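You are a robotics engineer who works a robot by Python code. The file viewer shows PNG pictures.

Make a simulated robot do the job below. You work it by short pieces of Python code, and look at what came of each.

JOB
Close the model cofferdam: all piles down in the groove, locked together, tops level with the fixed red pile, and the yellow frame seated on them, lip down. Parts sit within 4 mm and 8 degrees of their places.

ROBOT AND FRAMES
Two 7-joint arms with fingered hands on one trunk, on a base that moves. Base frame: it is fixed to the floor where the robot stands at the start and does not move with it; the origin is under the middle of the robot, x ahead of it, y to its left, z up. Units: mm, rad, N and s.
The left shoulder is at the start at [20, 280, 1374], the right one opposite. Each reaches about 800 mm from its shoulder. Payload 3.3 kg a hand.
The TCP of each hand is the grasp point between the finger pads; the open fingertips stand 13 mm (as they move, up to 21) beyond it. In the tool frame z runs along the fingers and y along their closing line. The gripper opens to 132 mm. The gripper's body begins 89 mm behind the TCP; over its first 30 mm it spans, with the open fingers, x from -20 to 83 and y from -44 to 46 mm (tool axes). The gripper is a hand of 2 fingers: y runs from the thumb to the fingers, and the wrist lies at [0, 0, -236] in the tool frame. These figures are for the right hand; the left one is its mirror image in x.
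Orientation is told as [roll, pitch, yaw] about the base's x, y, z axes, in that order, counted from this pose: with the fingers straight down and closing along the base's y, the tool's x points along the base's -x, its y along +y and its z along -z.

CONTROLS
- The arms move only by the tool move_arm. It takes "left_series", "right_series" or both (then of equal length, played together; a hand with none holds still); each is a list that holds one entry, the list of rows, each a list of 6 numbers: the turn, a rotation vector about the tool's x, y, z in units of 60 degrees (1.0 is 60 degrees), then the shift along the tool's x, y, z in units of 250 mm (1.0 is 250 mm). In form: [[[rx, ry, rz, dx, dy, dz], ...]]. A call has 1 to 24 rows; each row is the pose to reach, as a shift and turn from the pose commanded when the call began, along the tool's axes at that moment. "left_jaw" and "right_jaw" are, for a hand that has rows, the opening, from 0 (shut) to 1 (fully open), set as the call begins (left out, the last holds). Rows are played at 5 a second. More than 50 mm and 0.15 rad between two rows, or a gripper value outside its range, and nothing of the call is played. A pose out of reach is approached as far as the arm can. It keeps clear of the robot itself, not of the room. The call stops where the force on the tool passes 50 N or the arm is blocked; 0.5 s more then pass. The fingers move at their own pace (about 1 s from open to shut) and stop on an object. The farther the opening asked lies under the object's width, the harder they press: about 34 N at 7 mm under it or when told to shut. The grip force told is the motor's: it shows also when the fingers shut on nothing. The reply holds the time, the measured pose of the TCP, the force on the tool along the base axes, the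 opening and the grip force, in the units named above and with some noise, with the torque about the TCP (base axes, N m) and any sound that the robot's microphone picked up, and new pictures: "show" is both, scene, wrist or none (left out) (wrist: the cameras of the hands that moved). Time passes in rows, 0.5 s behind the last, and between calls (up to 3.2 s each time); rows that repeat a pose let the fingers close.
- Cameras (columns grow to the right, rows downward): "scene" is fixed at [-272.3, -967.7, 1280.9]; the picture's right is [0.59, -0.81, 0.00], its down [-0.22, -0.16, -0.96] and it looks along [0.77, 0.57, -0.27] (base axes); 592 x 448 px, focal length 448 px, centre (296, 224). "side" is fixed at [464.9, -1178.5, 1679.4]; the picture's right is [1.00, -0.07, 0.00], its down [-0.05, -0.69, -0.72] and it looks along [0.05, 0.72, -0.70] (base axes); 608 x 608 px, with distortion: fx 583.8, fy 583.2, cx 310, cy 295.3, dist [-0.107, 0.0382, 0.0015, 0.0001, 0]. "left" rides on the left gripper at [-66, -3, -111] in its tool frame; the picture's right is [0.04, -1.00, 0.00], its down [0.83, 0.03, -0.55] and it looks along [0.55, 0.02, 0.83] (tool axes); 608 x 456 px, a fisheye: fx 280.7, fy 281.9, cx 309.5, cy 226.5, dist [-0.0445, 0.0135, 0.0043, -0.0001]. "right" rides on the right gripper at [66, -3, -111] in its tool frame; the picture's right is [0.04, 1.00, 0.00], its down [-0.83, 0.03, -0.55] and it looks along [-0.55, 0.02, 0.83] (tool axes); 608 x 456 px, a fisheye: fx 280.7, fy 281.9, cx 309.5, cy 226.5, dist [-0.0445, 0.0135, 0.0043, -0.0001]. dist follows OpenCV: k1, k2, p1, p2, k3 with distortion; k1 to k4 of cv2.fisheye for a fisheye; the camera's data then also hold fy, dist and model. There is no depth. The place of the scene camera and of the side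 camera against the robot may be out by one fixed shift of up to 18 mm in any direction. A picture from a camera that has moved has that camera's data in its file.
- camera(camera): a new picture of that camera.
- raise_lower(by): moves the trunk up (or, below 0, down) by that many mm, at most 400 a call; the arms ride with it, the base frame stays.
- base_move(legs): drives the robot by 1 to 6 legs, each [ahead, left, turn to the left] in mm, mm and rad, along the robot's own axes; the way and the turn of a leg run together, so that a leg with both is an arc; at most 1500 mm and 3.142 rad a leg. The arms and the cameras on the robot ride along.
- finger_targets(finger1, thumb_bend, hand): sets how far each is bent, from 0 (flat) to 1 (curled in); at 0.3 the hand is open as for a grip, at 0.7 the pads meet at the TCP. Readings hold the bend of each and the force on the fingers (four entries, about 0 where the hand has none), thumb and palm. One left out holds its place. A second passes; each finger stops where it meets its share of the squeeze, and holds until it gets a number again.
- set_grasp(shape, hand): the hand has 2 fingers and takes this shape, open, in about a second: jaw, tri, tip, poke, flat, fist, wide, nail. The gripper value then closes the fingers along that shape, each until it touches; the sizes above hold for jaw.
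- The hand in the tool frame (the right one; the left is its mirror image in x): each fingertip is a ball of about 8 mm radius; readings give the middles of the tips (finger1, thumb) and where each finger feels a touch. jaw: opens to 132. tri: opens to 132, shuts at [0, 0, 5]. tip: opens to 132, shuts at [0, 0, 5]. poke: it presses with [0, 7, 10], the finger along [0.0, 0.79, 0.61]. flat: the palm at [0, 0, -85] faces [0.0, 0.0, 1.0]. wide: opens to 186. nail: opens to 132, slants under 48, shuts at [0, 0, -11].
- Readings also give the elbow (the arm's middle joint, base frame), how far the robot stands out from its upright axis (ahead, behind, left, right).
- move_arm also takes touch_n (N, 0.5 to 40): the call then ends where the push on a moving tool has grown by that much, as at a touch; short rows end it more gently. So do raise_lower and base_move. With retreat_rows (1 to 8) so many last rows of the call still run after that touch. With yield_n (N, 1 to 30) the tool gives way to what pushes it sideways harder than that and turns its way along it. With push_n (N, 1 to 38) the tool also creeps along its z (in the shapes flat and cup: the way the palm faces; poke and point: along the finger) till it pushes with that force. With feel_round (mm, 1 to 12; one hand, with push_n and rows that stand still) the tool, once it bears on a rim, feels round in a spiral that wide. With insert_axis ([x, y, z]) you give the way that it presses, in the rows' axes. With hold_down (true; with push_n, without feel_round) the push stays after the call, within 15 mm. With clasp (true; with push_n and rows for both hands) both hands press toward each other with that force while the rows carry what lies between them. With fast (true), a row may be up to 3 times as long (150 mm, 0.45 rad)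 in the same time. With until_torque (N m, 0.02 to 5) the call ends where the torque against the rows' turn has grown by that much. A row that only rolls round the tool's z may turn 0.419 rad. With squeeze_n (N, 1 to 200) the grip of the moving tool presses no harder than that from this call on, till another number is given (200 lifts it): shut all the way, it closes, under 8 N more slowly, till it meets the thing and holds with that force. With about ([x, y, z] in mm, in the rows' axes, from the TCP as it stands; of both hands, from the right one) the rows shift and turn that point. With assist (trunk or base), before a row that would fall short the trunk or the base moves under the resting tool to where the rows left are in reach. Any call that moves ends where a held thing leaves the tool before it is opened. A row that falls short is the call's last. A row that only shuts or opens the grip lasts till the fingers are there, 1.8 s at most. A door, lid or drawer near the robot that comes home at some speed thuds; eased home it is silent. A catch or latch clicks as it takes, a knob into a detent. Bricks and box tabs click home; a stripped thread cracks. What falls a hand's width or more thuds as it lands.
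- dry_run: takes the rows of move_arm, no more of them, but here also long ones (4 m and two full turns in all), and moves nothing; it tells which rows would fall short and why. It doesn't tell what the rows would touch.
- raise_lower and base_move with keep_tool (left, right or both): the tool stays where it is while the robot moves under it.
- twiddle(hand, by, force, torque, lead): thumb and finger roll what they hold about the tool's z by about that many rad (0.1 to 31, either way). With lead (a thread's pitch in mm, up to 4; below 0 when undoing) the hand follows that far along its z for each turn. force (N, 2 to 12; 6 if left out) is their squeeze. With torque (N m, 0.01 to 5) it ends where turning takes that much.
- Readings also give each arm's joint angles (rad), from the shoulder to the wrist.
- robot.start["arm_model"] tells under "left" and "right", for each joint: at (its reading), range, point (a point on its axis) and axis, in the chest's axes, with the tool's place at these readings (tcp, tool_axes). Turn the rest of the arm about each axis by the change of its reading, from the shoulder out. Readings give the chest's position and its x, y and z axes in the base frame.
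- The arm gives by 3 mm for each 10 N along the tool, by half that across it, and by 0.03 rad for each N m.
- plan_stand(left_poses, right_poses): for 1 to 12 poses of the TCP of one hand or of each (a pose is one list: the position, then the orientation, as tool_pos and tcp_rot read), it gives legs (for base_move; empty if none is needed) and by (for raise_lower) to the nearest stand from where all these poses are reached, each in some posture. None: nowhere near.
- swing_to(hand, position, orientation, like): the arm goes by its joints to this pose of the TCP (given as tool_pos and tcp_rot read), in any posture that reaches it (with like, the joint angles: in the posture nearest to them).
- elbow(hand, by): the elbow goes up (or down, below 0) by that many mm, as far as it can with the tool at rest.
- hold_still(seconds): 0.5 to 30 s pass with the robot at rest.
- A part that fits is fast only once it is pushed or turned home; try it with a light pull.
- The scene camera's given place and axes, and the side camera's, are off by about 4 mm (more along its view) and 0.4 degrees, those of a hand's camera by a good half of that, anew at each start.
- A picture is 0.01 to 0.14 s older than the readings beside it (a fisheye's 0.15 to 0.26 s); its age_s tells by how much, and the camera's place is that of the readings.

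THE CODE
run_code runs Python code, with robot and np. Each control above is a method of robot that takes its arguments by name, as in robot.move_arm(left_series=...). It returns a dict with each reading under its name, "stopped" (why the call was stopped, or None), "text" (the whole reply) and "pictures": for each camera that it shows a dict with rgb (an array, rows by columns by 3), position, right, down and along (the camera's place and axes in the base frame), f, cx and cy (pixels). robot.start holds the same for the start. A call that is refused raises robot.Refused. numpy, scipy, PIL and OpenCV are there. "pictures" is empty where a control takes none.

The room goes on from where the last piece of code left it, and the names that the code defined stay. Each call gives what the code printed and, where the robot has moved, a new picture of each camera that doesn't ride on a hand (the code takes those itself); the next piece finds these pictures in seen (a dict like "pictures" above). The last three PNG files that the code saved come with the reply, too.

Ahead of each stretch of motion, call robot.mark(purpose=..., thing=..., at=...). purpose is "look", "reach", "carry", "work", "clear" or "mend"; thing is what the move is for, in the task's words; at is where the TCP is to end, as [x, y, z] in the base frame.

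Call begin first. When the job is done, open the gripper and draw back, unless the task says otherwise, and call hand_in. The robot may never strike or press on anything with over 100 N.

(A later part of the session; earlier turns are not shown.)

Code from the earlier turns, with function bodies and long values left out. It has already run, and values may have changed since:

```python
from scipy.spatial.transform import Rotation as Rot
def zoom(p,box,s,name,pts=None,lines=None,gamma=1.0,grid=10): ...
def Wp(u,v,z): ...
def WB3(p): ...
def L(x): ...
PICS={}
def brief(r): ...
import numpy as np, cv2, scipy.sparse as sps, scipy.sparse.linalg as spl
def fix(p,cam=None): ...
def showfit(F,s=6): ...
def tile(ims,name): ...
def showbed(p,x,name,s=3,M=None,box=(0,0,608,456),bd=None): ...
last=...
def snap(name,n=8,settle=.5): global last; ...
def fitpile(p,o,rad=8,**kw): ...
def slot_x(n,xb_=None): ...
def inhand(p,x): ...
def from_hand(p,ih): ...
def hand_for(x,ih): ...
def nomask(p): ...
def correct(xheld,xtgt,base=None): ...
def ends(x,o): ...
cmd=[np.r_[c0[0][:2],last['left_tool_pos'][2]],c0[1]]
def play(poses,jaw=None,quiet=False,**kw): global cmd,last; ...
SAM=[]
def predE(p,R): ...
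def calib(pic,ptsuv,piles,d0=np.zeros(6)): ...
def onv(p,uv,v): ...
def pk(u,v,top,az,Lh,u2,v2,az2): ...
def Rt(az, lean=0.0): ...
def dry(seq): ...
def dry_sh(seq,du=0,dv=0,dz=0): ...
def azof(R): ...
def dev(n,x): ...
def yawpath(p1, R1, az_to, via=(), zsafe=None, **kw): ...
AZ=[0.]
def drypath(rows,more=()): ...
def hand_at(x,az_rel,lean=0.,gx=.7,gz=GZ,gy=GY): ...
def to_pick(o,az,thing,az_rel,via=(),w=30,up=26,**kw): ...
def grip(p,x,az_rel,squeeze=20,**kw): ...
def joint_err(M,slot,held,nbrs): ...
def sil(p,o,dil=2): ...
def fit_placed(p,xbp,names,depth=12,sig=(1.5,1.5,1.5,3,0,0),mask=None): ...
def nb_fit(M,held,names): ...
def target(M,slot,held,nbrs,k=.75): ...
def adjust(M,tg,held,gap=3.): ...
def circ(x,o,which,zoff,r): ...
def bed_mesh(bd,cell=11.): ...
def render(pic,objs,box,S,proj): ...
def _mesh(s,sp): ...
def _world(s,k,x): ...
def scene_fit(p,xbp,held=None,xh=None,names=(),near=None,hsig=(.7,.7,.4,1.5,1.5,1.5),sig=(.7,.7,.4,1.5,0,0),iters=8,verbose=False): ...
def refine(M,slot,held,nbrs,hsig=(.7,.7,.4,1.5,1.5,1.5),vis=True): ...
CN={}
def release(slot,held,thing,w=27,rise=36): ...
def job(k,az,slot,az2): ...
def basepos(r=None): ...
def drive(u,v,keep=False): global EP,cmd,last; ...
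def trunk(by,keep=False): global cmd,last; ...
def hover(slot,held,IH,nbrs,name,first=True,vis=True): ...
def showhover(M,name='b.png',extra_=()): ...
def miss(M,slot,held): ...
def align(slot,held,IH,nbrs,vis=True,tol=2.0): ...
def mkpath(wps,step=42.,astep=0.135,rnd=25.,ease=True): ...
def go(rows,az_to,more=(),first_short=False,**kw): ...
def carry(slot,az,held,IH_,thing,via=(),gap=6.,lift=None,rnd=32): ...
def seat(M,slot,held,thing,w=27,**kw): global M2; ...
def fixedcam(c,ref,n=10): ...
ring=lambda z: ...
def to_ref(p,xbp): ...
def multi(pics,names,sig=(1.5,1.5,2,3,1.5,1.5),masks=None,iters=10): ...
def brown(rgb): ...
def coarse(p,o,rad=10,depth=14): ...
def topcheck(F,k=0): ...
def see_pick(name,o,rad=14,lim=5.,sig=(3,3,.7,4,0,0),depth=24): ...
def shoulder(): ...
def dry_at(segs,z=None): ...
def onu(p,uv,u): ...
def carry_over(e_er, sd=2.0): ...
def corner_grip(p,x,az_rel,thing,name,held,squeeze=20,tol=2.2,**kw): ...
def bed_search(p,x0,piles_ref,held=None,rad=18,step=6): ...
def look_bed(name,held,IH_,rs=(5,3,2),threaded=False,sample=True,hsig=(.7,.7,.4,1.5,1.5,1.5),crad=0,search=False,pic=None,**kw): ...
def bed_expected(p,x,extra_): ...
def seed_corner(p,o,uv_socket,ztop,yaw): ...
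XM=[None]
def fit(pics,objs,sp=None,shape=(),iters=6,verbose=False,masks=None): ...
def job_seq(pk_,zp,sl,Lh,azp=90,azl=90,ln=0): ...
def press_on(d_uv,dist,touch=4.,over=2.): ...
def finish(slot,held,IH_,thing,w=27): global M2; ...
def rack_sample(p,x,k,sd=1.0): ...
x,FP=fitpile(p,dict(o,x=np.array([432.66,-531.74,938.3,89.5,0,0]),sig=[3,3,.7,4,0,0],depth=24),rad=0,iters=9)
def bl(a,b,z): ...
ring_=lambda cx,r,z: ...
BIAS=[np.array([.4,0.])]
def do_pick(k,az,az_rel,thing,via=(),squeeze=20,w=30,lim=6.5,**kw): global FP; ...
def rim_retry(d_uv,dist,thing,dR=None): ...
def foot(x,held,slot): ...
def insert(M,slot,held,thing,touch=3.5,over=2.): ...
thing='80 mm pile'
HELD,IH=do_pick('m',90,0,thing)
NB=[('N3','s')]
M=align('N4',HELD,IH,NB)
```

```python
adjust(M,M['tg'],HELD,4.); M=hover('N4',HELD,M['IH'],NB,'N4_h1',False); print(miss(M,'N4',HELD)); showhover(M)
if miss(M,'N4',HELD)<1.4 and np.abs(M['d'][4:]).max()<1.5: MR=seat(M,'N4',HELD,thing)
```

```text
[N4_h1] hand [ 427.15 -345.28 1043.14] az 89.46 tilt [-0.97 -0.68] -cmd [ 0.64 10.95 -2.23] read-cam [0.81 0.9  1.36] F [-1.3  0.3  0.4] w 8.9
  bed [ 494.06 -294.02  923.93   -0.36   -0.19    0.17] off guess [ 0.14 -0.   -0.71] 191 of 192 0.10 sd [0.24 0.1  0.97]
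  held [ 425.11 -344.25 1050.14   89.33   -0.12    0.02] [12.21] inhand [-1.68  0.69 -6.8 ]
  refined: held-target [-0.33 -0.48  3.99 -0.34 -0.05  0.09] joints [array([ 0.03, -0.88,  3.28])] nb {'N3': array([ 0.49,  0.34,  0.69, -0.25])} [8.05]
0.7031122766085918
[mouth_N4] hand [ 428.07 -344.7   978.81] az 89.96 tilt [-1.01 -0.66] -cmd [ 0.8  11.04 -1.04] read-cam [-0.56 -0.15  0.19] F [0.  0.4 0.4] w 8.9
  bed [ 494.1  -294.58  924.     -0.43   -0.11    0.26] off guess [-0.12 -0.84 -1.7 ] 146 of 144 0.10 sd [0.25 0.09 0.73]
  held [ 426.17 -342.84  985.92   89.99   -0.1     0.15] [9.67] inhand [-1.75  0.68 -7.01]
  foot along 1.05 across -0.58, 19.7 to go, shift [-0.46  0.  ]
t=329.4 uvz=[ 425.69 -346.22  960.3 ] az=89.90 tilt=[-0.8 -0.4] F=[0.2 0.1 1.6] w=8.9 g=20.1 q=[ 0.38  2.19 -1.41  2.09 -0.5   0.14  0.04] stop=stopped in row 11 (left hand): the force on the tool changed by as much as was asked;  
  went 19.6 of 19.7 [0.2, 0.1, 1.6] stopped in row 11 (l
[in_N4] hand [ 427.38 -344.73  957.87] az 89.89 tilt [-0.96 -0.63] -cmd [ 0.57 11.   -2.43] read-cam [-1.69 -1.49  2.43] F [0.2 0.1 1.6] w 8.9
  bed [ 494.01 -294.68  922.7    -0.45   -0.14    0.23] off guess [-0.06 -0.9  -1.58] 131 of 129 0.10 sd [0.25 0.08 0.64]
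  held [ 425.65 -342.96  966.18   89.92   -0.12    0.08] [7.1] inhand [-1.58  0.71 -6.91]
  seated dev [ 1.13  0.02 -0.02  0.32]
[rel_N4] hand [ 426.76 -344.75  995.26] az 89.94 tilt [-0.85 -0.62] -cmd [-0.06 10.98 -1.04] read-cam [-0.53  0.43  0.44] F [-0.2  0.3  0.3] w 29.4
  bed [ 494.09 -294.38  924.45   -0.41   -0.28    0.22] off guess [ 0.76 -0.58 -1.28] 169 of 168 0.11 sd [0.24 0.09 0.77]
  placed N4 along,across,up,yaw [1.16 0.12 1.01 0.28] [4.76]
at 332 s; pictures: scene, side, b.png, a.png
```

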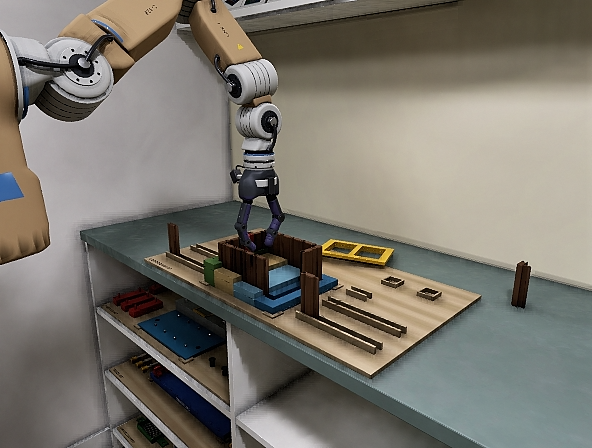

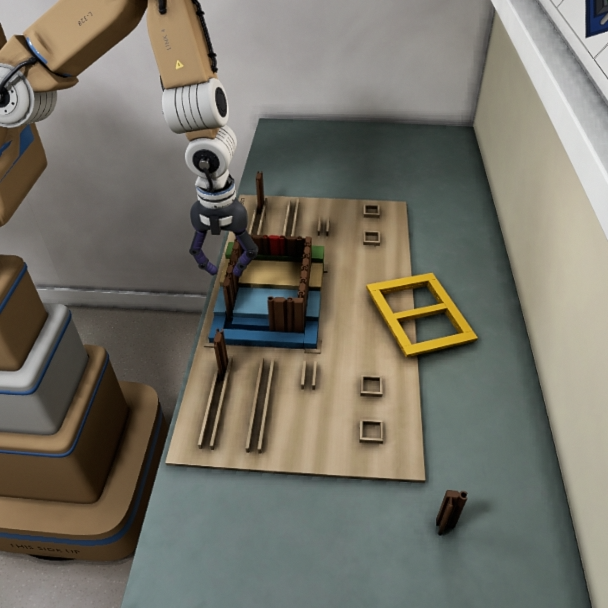

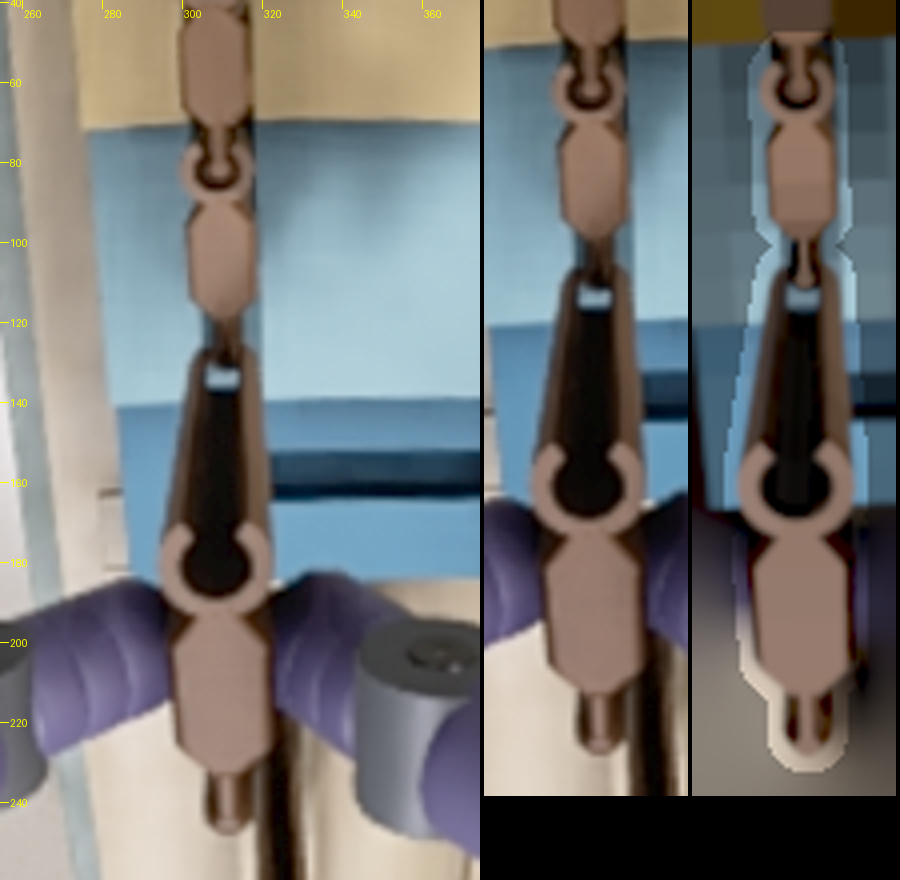

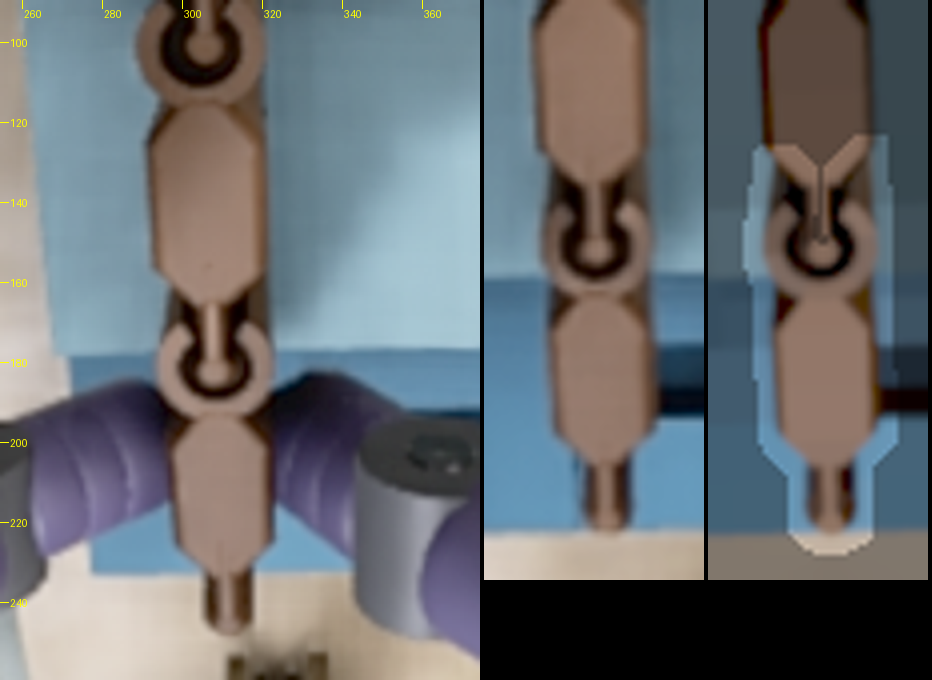

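```python
o=CN['cNear']; s0=shoulder(); print(s0)
for ln in (0,6):
  hp,hR=hand_at(o['x'],0,lean=ln,gx=11.6); u,v,z=WB3(hp)
  for st in ((290,-600),(315,-600),(335,-600)):
    a=[(427+st[0]-s0[0],-345+st[1]-s0[1],1000,90,0),(u,v,1000,-4,ln),(u,v,z,-4,ln),(u-10,v,1075,-4,ln)]
    for M_ in ((125,-290),(140,-290)):
      b=[(426,-366,1070,90,ln),(426,-366,960,90,ln),(426,-366,996,90,ln)]+job_seq((436,3),956,(459,-378),92,90,180)+job_seq((433,-470),956,(493,-378),92,90,180)
      print(ln,st,M_,dry_at([(st,a),(M_,b)])[:170])
```

```text
[ 123.35 -289.74 1296.6 ]
0 (290, -600) (125, -290) left hand would fall short: row 10 (row 10: joint 2, 3 at its end (1 is at the shoulder); short by 13.0 mm and 0.0 rad; another posture of the arm reaches the last pose; 
0 (290, -600) (140, -290) left hand would fall short: row 8, 9, 10, 11, 12 (row 8: joint 2, 3 at its end (1 is at the shoulder); short by 12.0 mm and 0.0 rad; another posture of the arm reaches th
0 (315, -600) (125, -290) left hand would fall short: row 10 (row 10: joint 2, 3 at its end (1 is at the shoulder); short by 13.0 mm and 0.0 rad; another posture of the arm reaches the last pose; 
0 (315, -600) (140, -290) left hand would fall short: row 8, 9, 10, 11, 12 (row 8: joint 2, 3 at its end (1 is at the shoulder); short by 12.0 mm and 0.0 rad; another posture of the arm reaches th
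0 (335, -600) (125, -290) left hand would fall short: row 10 (row 10: joint 2, 3 at its end (1 is at the shoulder); short by 13.0 mm and 0.0 rad; another posture of the arm reaches the last pose; 
0 (335, -600) (140, -290) left hand would fall short: row 8, 9, 10, 11, 12 (row 8: joint 2, 3 at its end (1 is at the shoulder); short by 12.0 mm and 0.0 rad; another posture of the arm reaches th
6 (290, -600) (125, -290) left hand would fall short: row 10 (row 10: joint 2, 3 at its end (1 is at the shoulder); short by 13.0 mm and 0.0 rad; another posture of the arm reaches the last pose; 
6 (290, -600) (140, -290) left hand would fall short: row 8, 9, 10, 11, 12 (row 8: joint 2, 3 at its end (1 is at the shoulder); short by 13.0 mm and 0.0 rad; another posture of the arm reaches th
6 (315, -600) (125, -290) left hand would fall short: row 10 (row 10: joint 2, 3 at its end (1 is at the shoulder); short by 13.0 mm and 0.0 rad; another posture of the arm reaches the last pose; 
6 (315, -600) (140, -290) left hand would fall short: row 8, 9, 10, 11, 12 (row 8: joint 2, 3 at its end (1 is at the shoulder); short by 13.0 mm and 0.0 rad; another posture of the arm reaches th
6 (335, -600) (125, -290) left hand would fall short: row 10 (row 10: joint 2, 3 at its end (1 is at the shoulder); short by 13.0 mm and 0.0 rad; another posture of the arm reaches the last pose; 
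6 (335, -600) (140, -290) left hand would fall short: row 8, 9, 10, 11, 12 (row 8: joint 2, 3 at its end (1 is at the shoulder); short by 13.0 mm and 0.0 rad; another posture of the arm reaches th
at 332 s; pictures: scene, side
```

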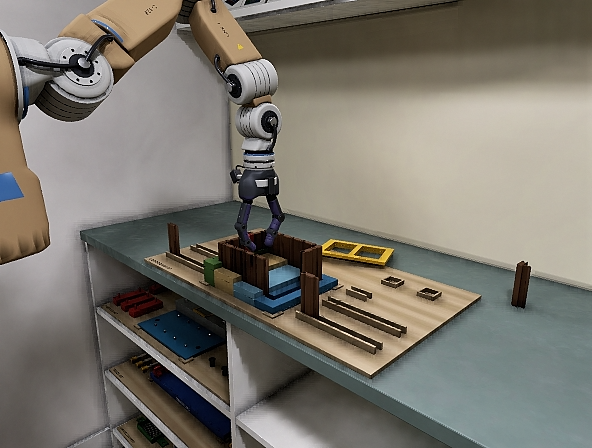

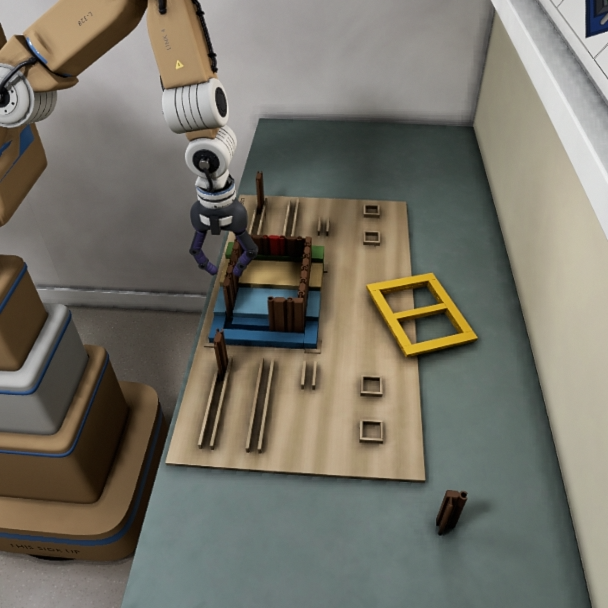

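```python
ln=6; st=(285,-600); hp,hR=hand_at(o['x'],0,lean=ln,gx=11.6); u,v,z=WB3(hp)
a=[(427+st[0]-s0[0],-345+st[1]-s0[1],1000,90,0),(u,v,1000,-4,ln),(u,v,z,-4,ln),(u-10,v,1075,-4,ln)]
for M_ in ((100,-290),(85,-290),(110,-330),(100,-260),(120,-360)):
  for order in ('ah','ha'):
    P={'a':(436,3),'h':(433,-470)}
    b=[(426,-366,1070,90,ln),(426,-366,960,90,ln),(426,-366,996,90,ln)]+job_seq(P[order[0]],956,(459,-378),92,90,180)+job_seq(P[order[1]],956,(493,-378),92,90,180)
    print(M_,order,dry_at([(st,a),(M_,b)])[:150])
```

```text
(100, -290) ah left hand would fall short: row 3 (row 3: joint 1 at its end (1 is at the shoulder); short by 12.0 mm and 0.0 rad; another posture of the arm reaches 
(100, -290) ha left hand would fall short: row 3 (row 3: joint 1 at its end (1 is at the shoulder); short by 12.0 mm and 0.0 rad; another posture of the arm reaches 
(85, -290) ah left hand would fall short: row 3 (row 3: joint 1 at its end (1 is at the shoulder); short by 12.0 mm and 0.0 rad; another posture of the arm reaches 
(85, -290) ha left hand would fall short: row 3 (row 3: joint 1 at its end (1 is at the shoulder); short by 12.0 mm and 0.0 rad; another posture of the arm reaches 
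(110, -330) ah left hand would fall short: row 3, 10 (row 3: joint 1 at its end (1 is at the shoulder); short by 12.0 mm and 0.0 rad; another posture of the arm reac
(110, -330) ha left hand would fall short: row 3, 16 (row 3: joint 1 at its end (1 is at the shoulder); short by 12.0 mm and 0.0 rad; another posture of the arm reac
(100, -260) ah left hand would fall short: row 3 (row 3: joint 1 at its end (1 is at the shoulder); short by 12.0 mm and 0.0 rad; another posture of the arm reaches 
(100, -260) ha left hand would fall short: row 3 (row 3: joint 1 at its end (1 is at the shoulder); short by 12.0 mm and 0.0 rad; another posture of the arm reaches 
(120, -360) ah left hand would fall short: row 3, 8, 9, 10, 11 (row 3: joint 1 at its end (1 is at the shoulder); short by 12.0 mm and 0.0 rad; another posture of th
(120, -360) ha left hand would fall short: row 3, 14, 15, 16, 17 (row 3: joint 1 at its end (1 is at the shoulder); short by 12.0 mm and 0.0 rad; another posture of
at 332 s; pictures: scene, side
```

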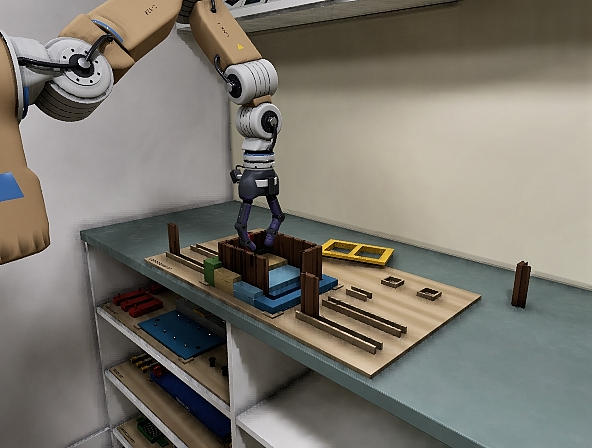

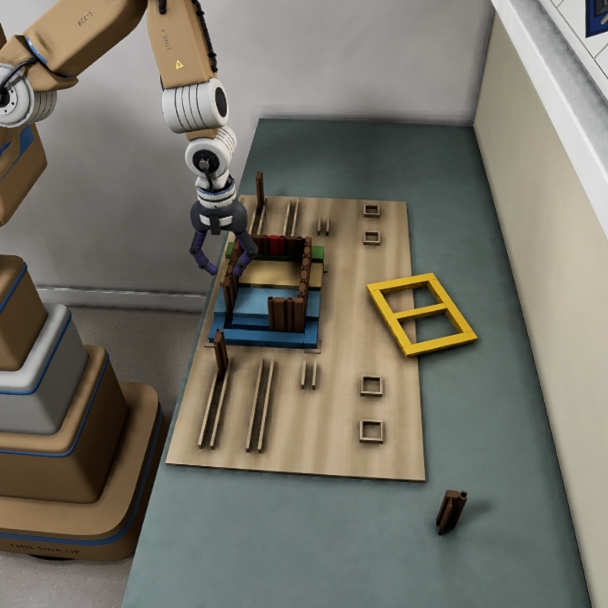

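```python
o=CN['cNear']; KW=dict(lean=7.,gx=11.6); thing='92 mm corner pile'
hp,hR=hand_at(o['x'],0,**KW)
robot.mark(purpose='reach',thing=thing,at=L(hp))
eold=predE(*cmd)
drive(322-281,-600+17); carry_over(eold)
to_pick(o,-4.4,thing,0,w=32,up=32,**KW)
p=fix(snap('cN_hover'))
e,er=predE(*cmd); x0=np.array(o['x'],float); x0[:3]+=WB3(p['tp']-(cmd[0]+e)); print(x0)
E=ends(x0,o); zoom(p,(220,80,400,260),5,'a.png',gamma=.7,grid=20,pts=np.array([Wp(*E[k]) for k in E]+[Wp(*x0[:3])]))
```

```text
base [  43.37 -581.44 1297.    -89.78] t=334.6 uvz=[ 627.9  -657.57  994.8 ] az=89.84 tilt=[-0.92 -0.4 ] F=[-0.9  0.4  0. ] w=29.4 g=0.1 q=[ 0.38  2.3  -1.34  2.13 -0.54  0.22  0.04] stop=None [] read-cmd [-0.17  5.1  -1.5 ]
t=337.8 uvz=[ 798.28 -719.1   978.3 ] az=-4.41 tilt=[-7.02  0.37] F=[-0.3 -1.  -0.2] w=33.0 g=0.0 q=[-0.55  1.92 -0.84  0.95 -0.21  1.03 -1.58] stop=None 
[cN_hover] hand [ 797.71 -720.31  978.47] az -4.32 tilt [-7.1   0.32] -cmd [-0.06  5.59 -1.57] read-cam [ 0.47  1.2  -0.27] F [0.8 0.6 0. ] w 33.0
[ 789.1  -718.35  953.1    -4.43    0.      0.  ]
at 338 s; pictures: scene, side, a.png
```

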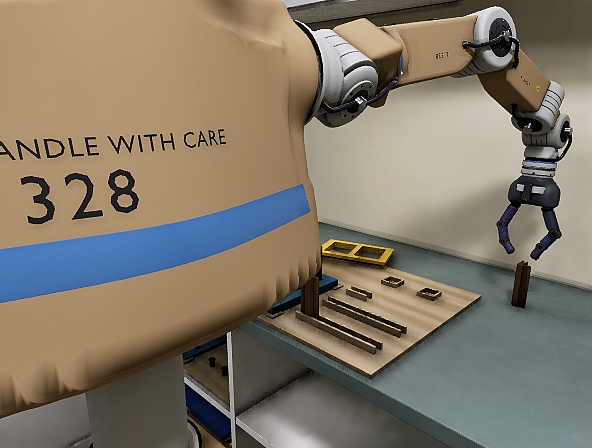

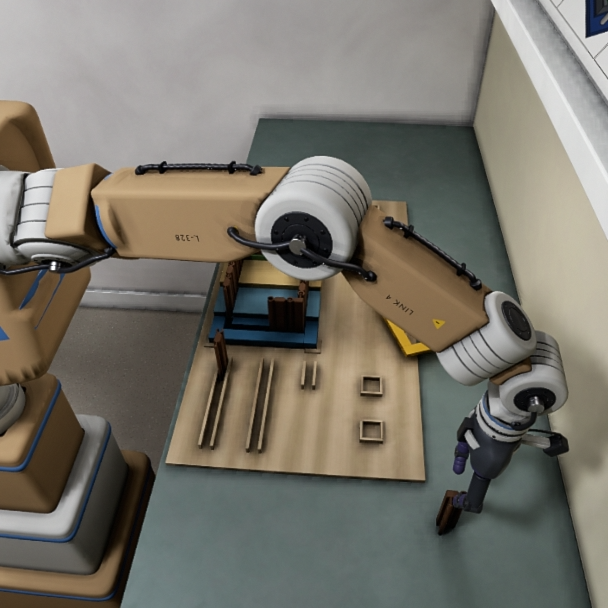

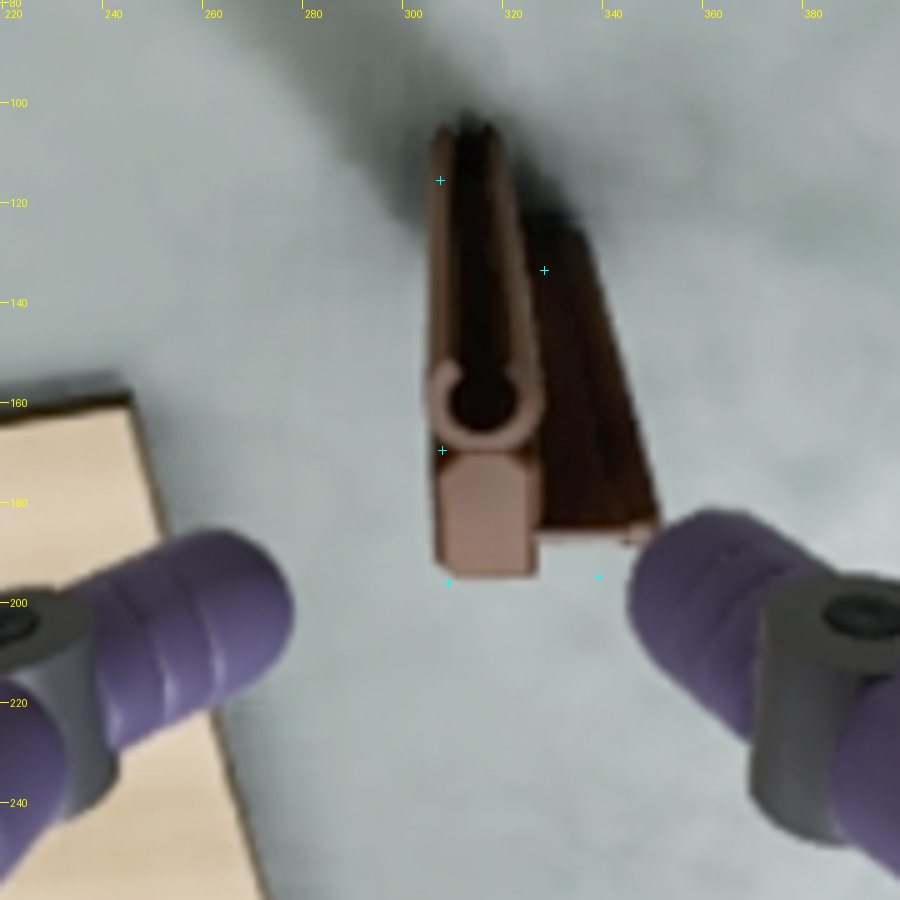

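```python
xs=seed_corner(p,o,(316,159.5),953,-4.4)
x1,F=fitpile(p,dict(o,x=xs,sig=[4,4,3,6,0,0]),rad=0,iters=14); print(xs,x1,F['rms'],F['sd'])
tile(showfit(F,5),'a.png')
hp,hR=hand_at(x1,0,**KW); print(WB3(hp),p['tR'].T@(hp-p['tp']))
HELD=dict(kind='c',L=92)
if F['rms'][0]<5 and np.linalg.norm((x1-xs)[:3])<3:
    IH=corner_grip(p,x1,0,thing,'cN_low',HELD,**KW)
    print(brief(last)); print(IH[0],np.degrees(Rot.from_matrix(IH[1]).as_rotvec()))
```

```text
[ 794.47 -723.11  953.     -4.4     0.      0.  ] [ 794.84 -723.13  954.33   -4.47    0.      0.  ] [4.42] [array([0.17, 0.03, 0.26, 0.22, 0.  , 0.  ])]
[ 803.44 -725.1   947.72] [-9.84 -4.23 29.78]
t=339.5 uvz=[ 803.43 -723.91  948.2 ] az=-4.41 tilt=[-6.69  0.92] F=[-0.1  0.4 -0.4] w=33.0 g=0.1 q=[-0.85  1.86 -0.6   0.83 -0.14  1.04 -1.52] stop=None 
[cN_low] hand [ 802.17 -724.59  946.79] az -4.27 tilt [-6.91  0.9 ] -cmd [-1.33  6.1  -2.5 ] read-cam [1.23 0.88 1.41] F [0.8 0.  0.3] w 33.0
  to go [-0.65 -0.31  0.17] [0.32 0.03 0.56] [3.01]
t=342.1 uvz=[ 803.39 -723.61  948.  ] az=-4.41 tilt=[-6.76  0.75] F=[-1.   0.9  0. ] w=9.9 g=20.1 q=[-0.85  1.86 -0.61  0.84 -0.14  1.03 -1.52] stop=None 
[[0.6, 9.8, 4.8], [-0.4, -9.8, 2.6]] [17.1, 0.1, 0.1, 0.0, 16.7, 0.0]
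[cN_lowg] hand [ 802.25 -724.38  946.59] az -4.28 tilt [-6.9  0.9] -cmd [-1.26  6.31 -2.7 ] read-cam [1.14 0.77 1.41] F [-1.   0.9  0. ] w 9.9
  gripped [ 793.62 -723.53  953.21   -4.24   -0.27   -2.11] [4.52] [ 8.81  1.11 -5.32] [ 9.41  0.24 -5.52]
t=342.1 uvz=[ 803.39 -723.61  948.  ] az=-4.41 tilt=[-6.76  0.75] F=[-1.   0.9  0. ] w=9.9 g=20.1 q=[-0.85  1.86 -0.61  0.84 -0.14  1.03 -1.52] stop=None
[ 9.41  0.24 -5.52] [  0.09 170.91   0.97]
at 342 s; pictures: scene, side, a.png, b.png
```

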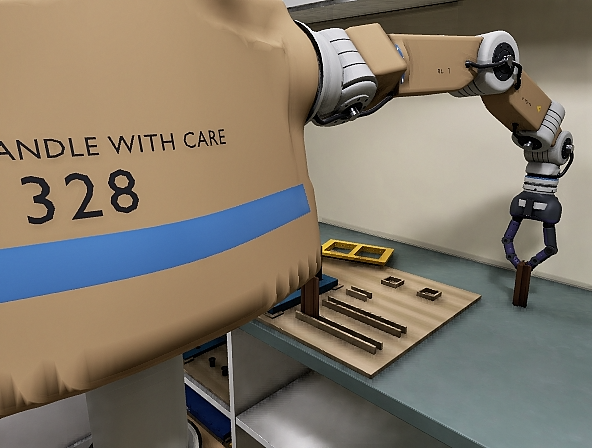

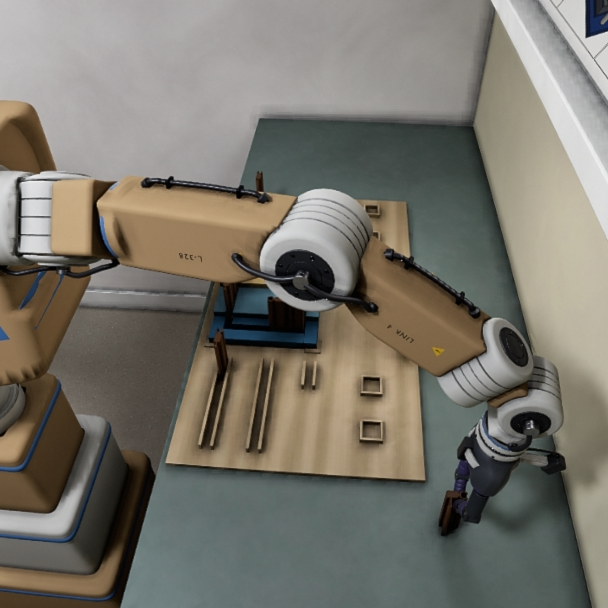

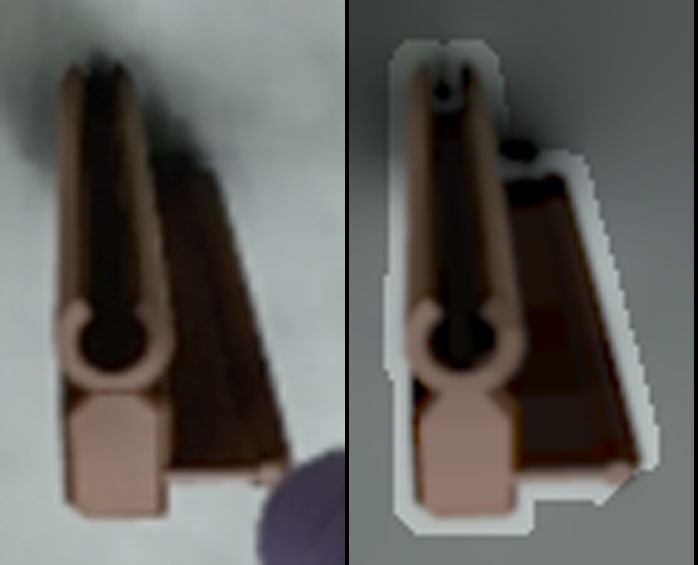

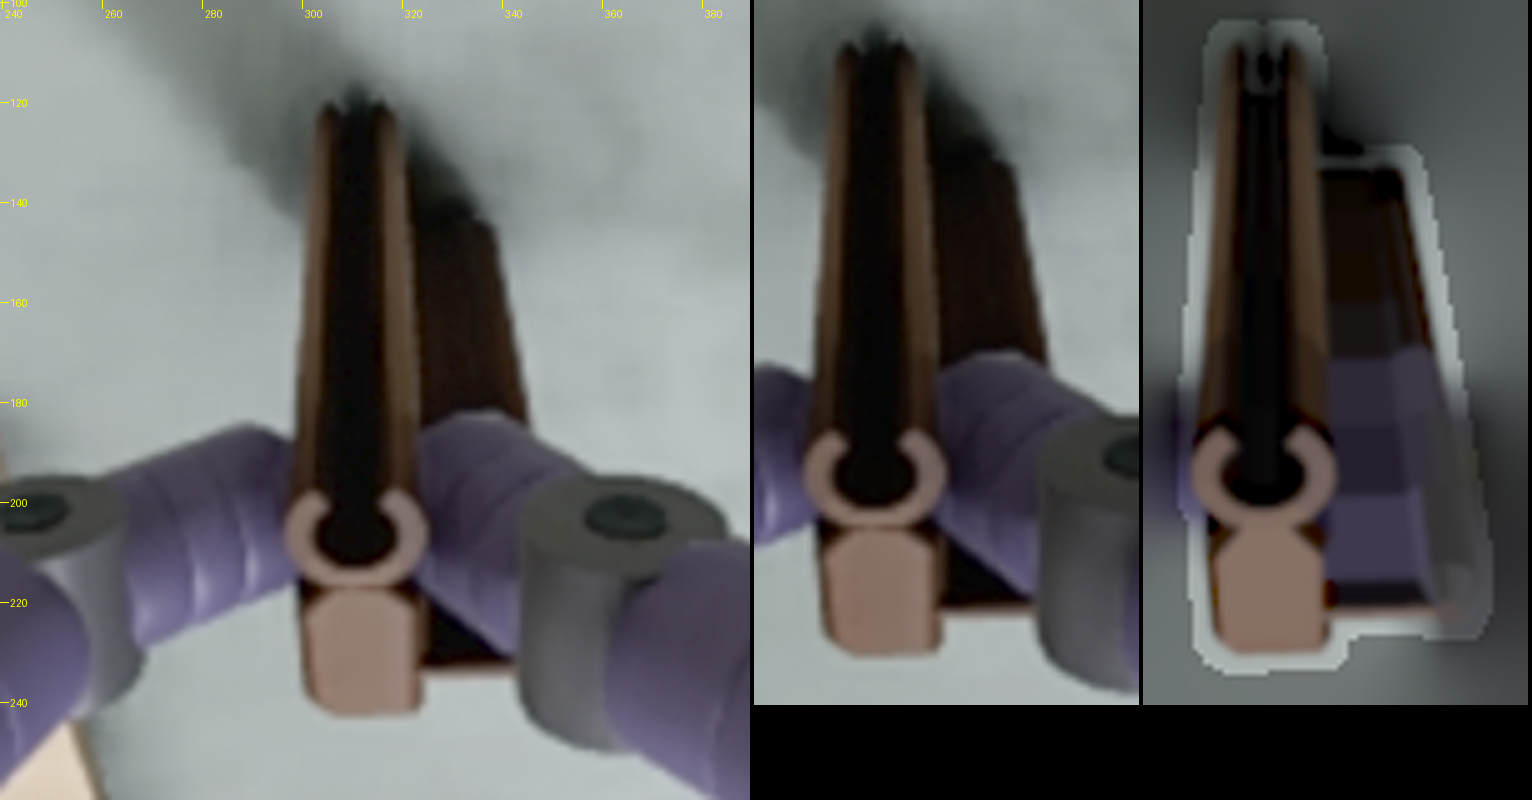

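```python
m=np.zeros((456,608),np.uint8); cv2.fillPoly(m,[np.array([(326,184),(335,179),(349,182),(363,192),(388,198),(388,252),(341,250),(341,232),(326,221)])],1); XM[0]=m>0
q=fix(PICS['cN_lowg']); x2,F=fitpile(nomask(q),dict(HELD,x=from_hand(q,IH),sig=[2,2,1,3,3,3]),rad=0,iters=10); IH=inhand(q,x2); print(x2,F['rms'],F['sd'],IH[0],np.degrees(Rot.from_matrix(IH[1]).as_rotvec()))
q=PICS['cN_hover']; e_true=q['tp']-q['cmd'][0]+Wp(*(o['x'][:3]-x1[:3])); er=predE(*cmd)[1]; print(WB3(e_true))
SAM[-1]['sd']=30
robot.mark(purpose='carry',thing=thing,at=L(hand_for(slot_x('C2'),IH)[0]))
c0=cmd[0].copy(); top=c0+Wp(-45,20,132)
go(mkpath([(c0+[0,0,60],cmd[1]),(top,cmd[1])],rnd=30),AZ[0])
drive(100-281,-270+17); carry_over((e_true,er),sd=4.)
carry('C2',90,HELD,IH,thing,gap=10.,lift=cmd[0][2])
M=look_bed('C2_h0',HELD,IH,search=True,hsig=(1.5,1.5,.7,3,3,3))
showbed(M['p'],M['xbp'],'a.png',2,M['B']['M'])
```

```text
[ 793.76 -723.57  953.42   -4.18   -0.27   -2.04] [3.57] [array([0.2 , 0.05, 0.25, 0.23, 0.1 , 0.28])] [ 9.29  0.21 -5.75] [  0.17 170.99   0.97]
[-9.77 16.64 -3.02]
t=343.6 uvz=[ 757.91 -702.86 1079.7 ] az=-4.30 tilt=[-6.65  0.73] F=[-0.4  0.3 -0.9] w=9.3 g=20.0 q=[-0.16  2.25 -1.14  1.33 -0.29  1.02 -1.61] stop=None 
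base [-181.39 -258.22 1296.7   -90.07] t=346.6 uvz=[ 534.46 -373.39 1080.6 ] az=-4.13 tilt=[-6.76  0.89] F=[0.7 0.2 0. ] w=9.3 g=20.5 q=[-0.16  2.25 -1.14  1.33 -0.29  1.02 -1.61] stop=None [] read-cmd [ 1.23 17.94 -0.69]
t=349.7 uvz=[ 429.44 -360.13 1061.8 ] az=90.41 tilt=[-0.63 -8.28] F=[-0.1 -0.5  0.6] w=9.1 g=19.6 q=[ 0.56  2.42 -1.25  2.04 -0.67  0.44 -0.02] stop=None 
[C2_h0] hand [ 431.18 -359.06 1061.85] az 90.36 tilt [-0.81 -8.62] -cmd [ 1.91 16.25 -1.42] read-cam [-1.86 -0.89  0.15] F [-0.5  0.4 -0.9] w 9.2
  bed [ 493.83 -293.66  923.8    -0.43   -0.33    0.23] off guess [-4.71 -9.45 -1.5 ] 182 of 182 0.09 sd [0.29 0.11 1.02]
  held [ 429.94 -368.87 1068.89   90.19   -0.43   -1.58] [9.35] inhand [ 9.18 -0.01 -5.7 ]
at 350 s; pictures: scene, side, a.png
```

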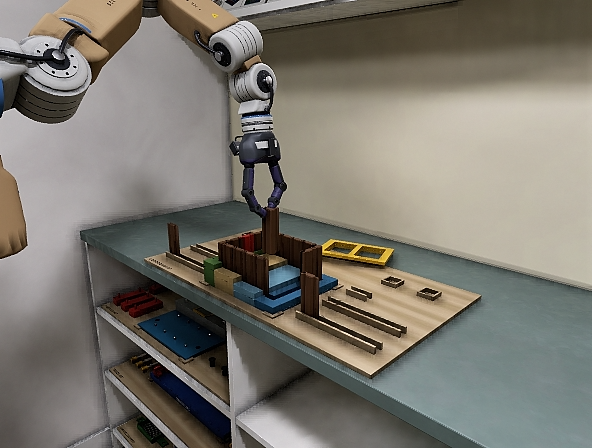

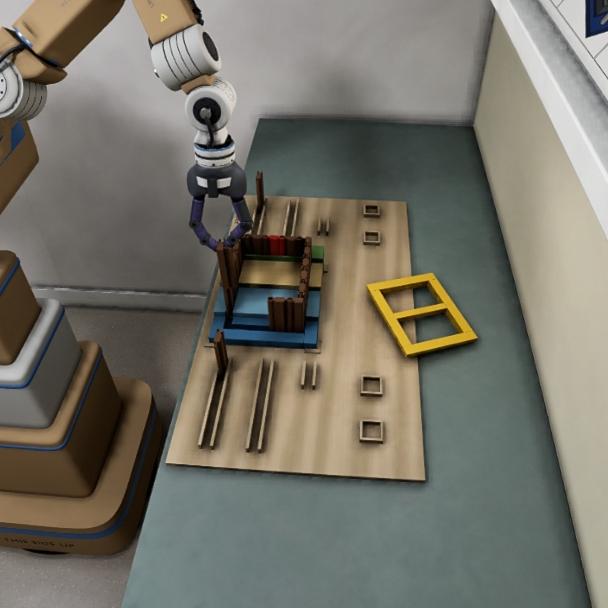

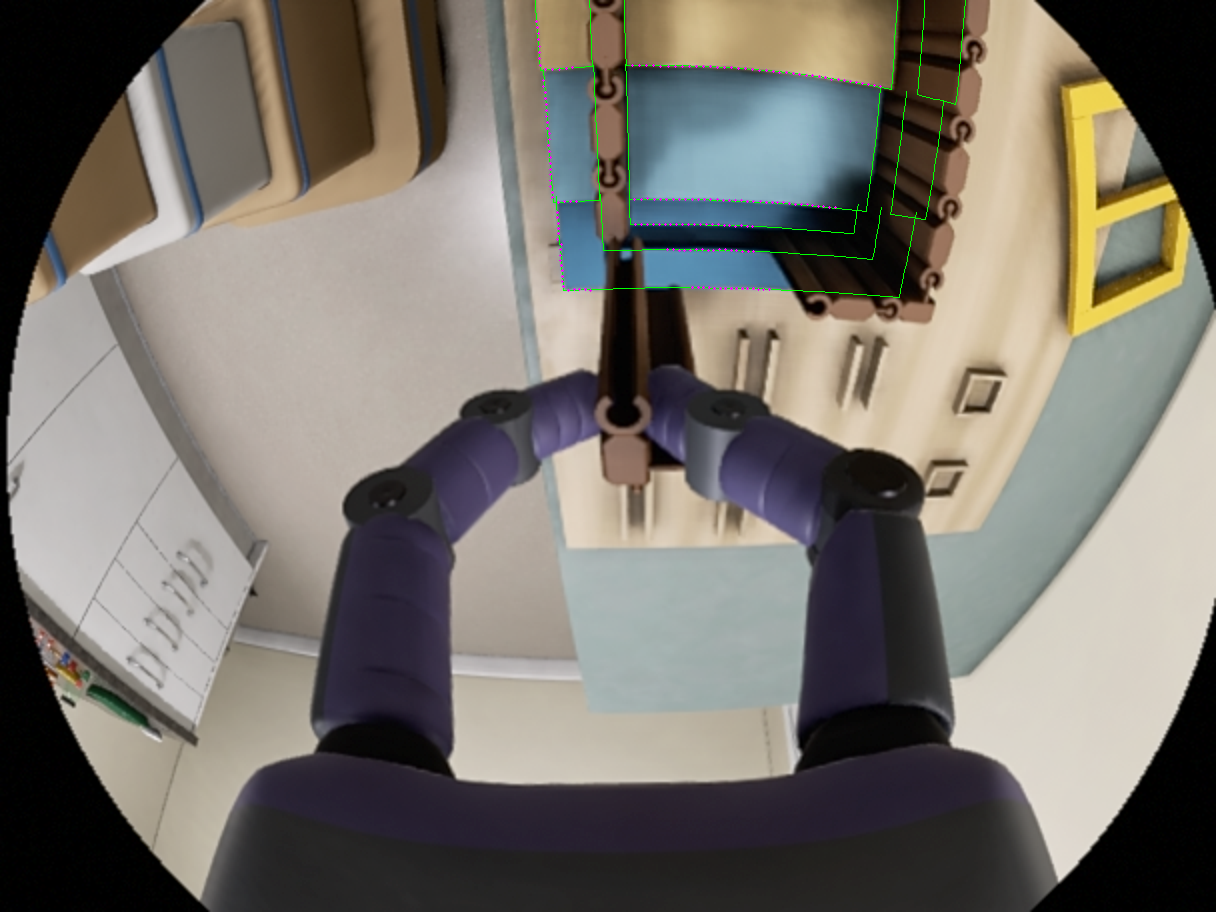

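```python
SAM[-2]['sd']=30
NB=[('N4','s')]
refine(M,'C2',HELD,NB); print(miss(M,'C2',HELD),slot_x('C2'),M['tg'])
adjust(M,M['tg'],HELD,4.5); M=hover('C2',HELD,M['IH'],NB,'C2_h1',False); print(miss(M,'C2',HELD),np.degrees(Rot.from_matrix(M['IH'][1]).as_rotvec())); showhover(M)
```

```text
refined: held-target [ 4.58  8.03 10.7   0.66 -0.44 -1.59] joints [array([ 5.13, 10.05, 10.21])] nb {'N4': array([ 1.06,  0.11,  1.  , -0.07])} [7.75]
11.995390945589056 [ 425.44 -377.53  966.2    89.6     0.      0.  ] [ 425.37 -376.89  966.2    89.6     0.      0.  ]
[C2_h1] hand [ 426.58 -366.84 1056.55] az 89.91 tilt [-0.93 -9.97] -cmd [ 2.01 16.64 -0.7 ] read-cam [-0.44 -1.85  0.15] F [-0.1  0.  -0.4] w 9.3
  bed [ 493.63 -293.24  924.71   -0.34   -0.3     0.19] off guess [-0.9  -0.9  -0.33] 185 of 187 0.10 sd [0.29 0.11 0.95]
  held [ 425.16 -376.83 1062.79   89.85   -1.19   -0.28] [9.69] inhand [ 9.3   0.31 -5.57]
  refined: held-target [-0.31 -0.01  4.53  0.25 -1.18 -0.32] joints [array([ 1.49, -0.04,  3.57])] nb {'N4': array([1.09, 0.08, 1.08, 0.41])} [8.37]
1.681357411228405 [ -0.01 169.93   2.81]
at 352 s; pictures: scene, side, b.png
```

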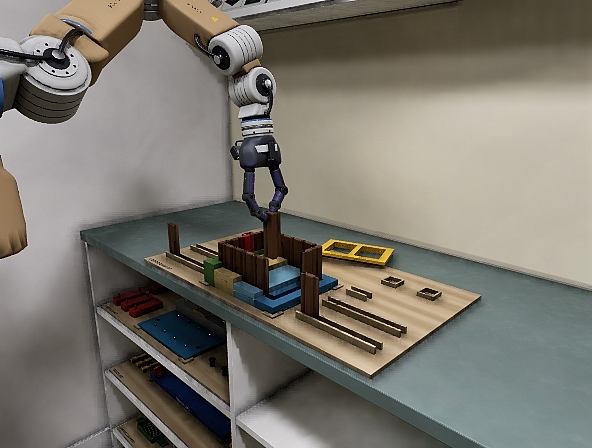

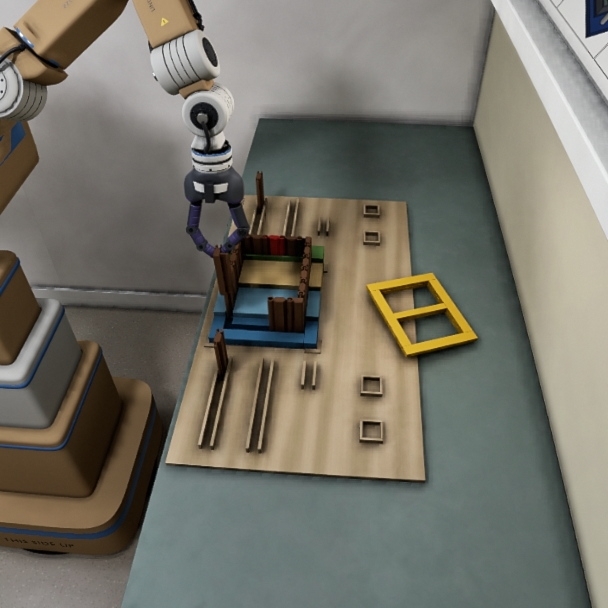

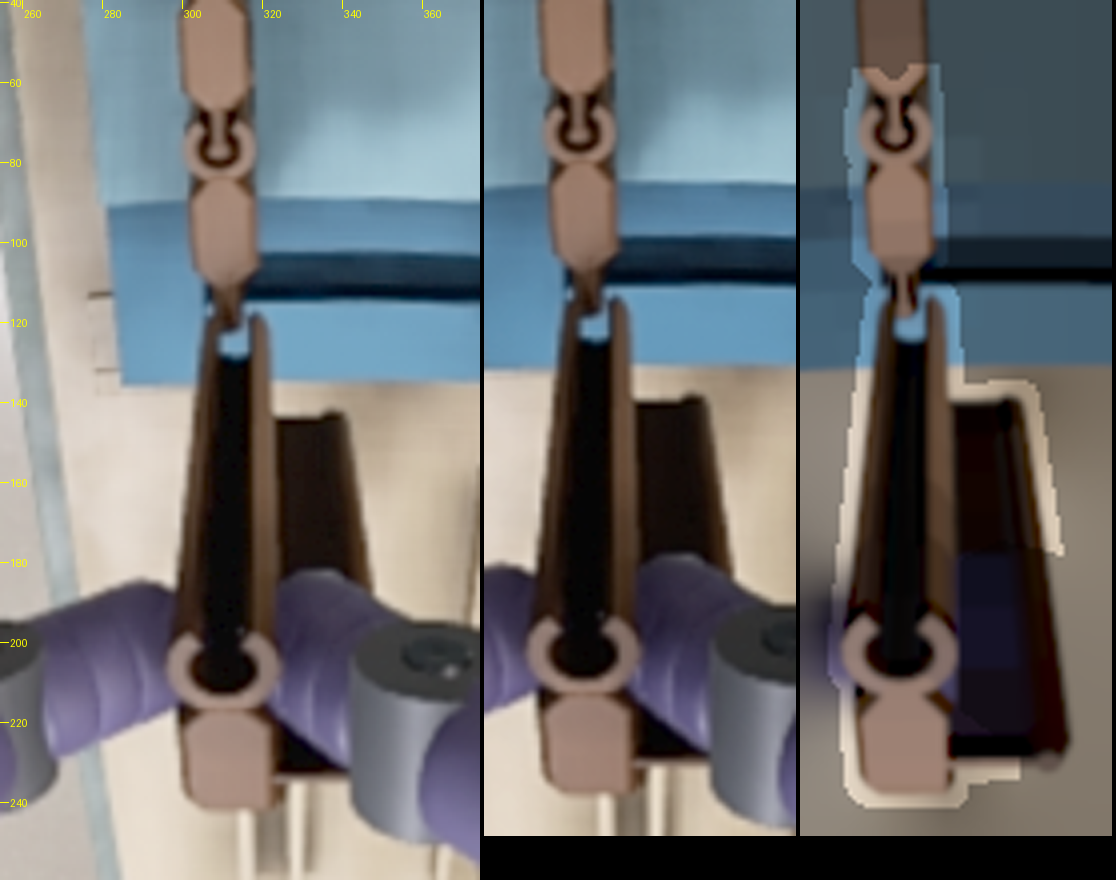

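```python
adjust(M,M['tg'],HELD,3.8); M=hover('C2',HELD,M['IH'],NB,'C2_h2',False); print(miss(M,'C2',HELD),np.degrees(Rot.from_matrix(M['IH'][1]).as_rotvec()),last['left_fingertips']); showhover(M)
if miss(M,'C2',HELD)<1.2 and np.abs(M['d'][4:]).max()<1.: MR=seat(M,'C2',HELD,thing)
```

```text
[C2_h2] hand [ 426.41 -368.23 1054.36] az 89.80 tilt [ -2.38 -10.55] -cmd [ 1.67 15.26 -2.21] read-cam [1.17 0.15 1.94] F [-0.3  1.  -0.1] w 9.8
  bed [ 493.16 -294.37  923.62   -0.38   -0.17    0.09] off guess [-0.86 -0.51 -0.04] 186 of 187 0.10 sd [0.31 0.11 0.94]
  held [ 425.85 -376.78 1062.03   89.51    0.18    0.37] [8.56] inhand [ 9.32  0.35 -5.49]
  refined: held-target [ 0.39  0.05  3.81 -0.04  0.2   0.39] joints [array([ 0.05, -1.13,  2.62])] nb {'N4': array([1.11, 0.02, 1.08, 0.19])} [7.47]
0.5918254402042901 [  0.02 169.91   3.01] [[0.6, 9.8, 4.8], [-0.4, -9.8, 2.6]]
[mouth_C2] hand [ 425.84 -367.12  977.39] az 89.62 tilt [ -2.16 -10.25] -cmd [ 1.17 16.66 -1.82] read-cam [-0.03 -0.61  1.71] F [-0.2  0.1 -0.8] w 9.8
  bed [ 493.68 -293.68  922.18   -0.47   -0.34    0.11] off guess [ 0.44 -1.25 -2.03] 178 of 178 0.09 sd [0.25 0.08 0.59]
  held [ 424.84 -376.86  985.78   89.55   -0.06   -0.08] [10.6] inhand [ 9.63  0.43 -5.02]
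  foot along 0.78 across 0.50, 19.6 to go, shift [ 0.62 -0.49]
t=359.2 uvz=[ 425.42 -368.6   971.3 ] az=89.61 tilt=[ -2.07 -10.01] F=[ 0.   0.6 -0.1] w=8.9 g=20.2 q=[ 0.62  2.19 -1.48  1.98 -0.53  0.24 -0.07] stop=stopped in row 5 (left hand): the force on the tool changed by as much as was a 
  went 7.9 of 19.6 [0.0, 0.6, -0.1] stopped in row 5 (le
[in_C2] hand [ 427.11 -368.29  970.44] az 89.69 tilt [ -2.17 -10.15] -cmd [ 1.82 15.98 -0.86] read-cam [-1.69 -0.31  0.86] F [ 0.   0.6 -0.1] w 8.9
  bed [ 493.61 -294.47  921.31   -0.39   -0.2     0.11] off guess [-0.28 -1.38 -3.85] 179 of 176 0.09 sd [0.25 0.07 0.55]
  held [ 426.37 -376.82  979.86   89.45   -0.04   -0.04] [8.51] inhand [ 9.46  0.15 -5.04]
  seated dev [ 0.72 -0.93 13.66 -0.15]
Traceback (most recent call last):
  File "code117", line 2, in <module>
    if miss(M,'C2',HELD)<1.2 and np.abs(M['d'][4:]).max()<1.: MR=seat(M,'C2',HELD,thing)
                                                                 ~~~~^^^^^^^^^^^^^^^^^^^
  File "code64", line 5, in seat
    if abs(d[2])>2.5 or np.abs(d[:2]).max()>2: zoom(M2['p'],(250,70,380,260),5,'c.png',gamma=.6,grid=20); raise RuntimeError('not seated %s'%d)
                                                                                                          ^^^^^^^^^^^^^^^^^^^^^^^^^^^^^^^^^^^^^
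RuntimeError: not seated [ 0.72 -0.93 13.66 -0.15]
at 359 s; pictures: scene, side, b.png, c.png
```

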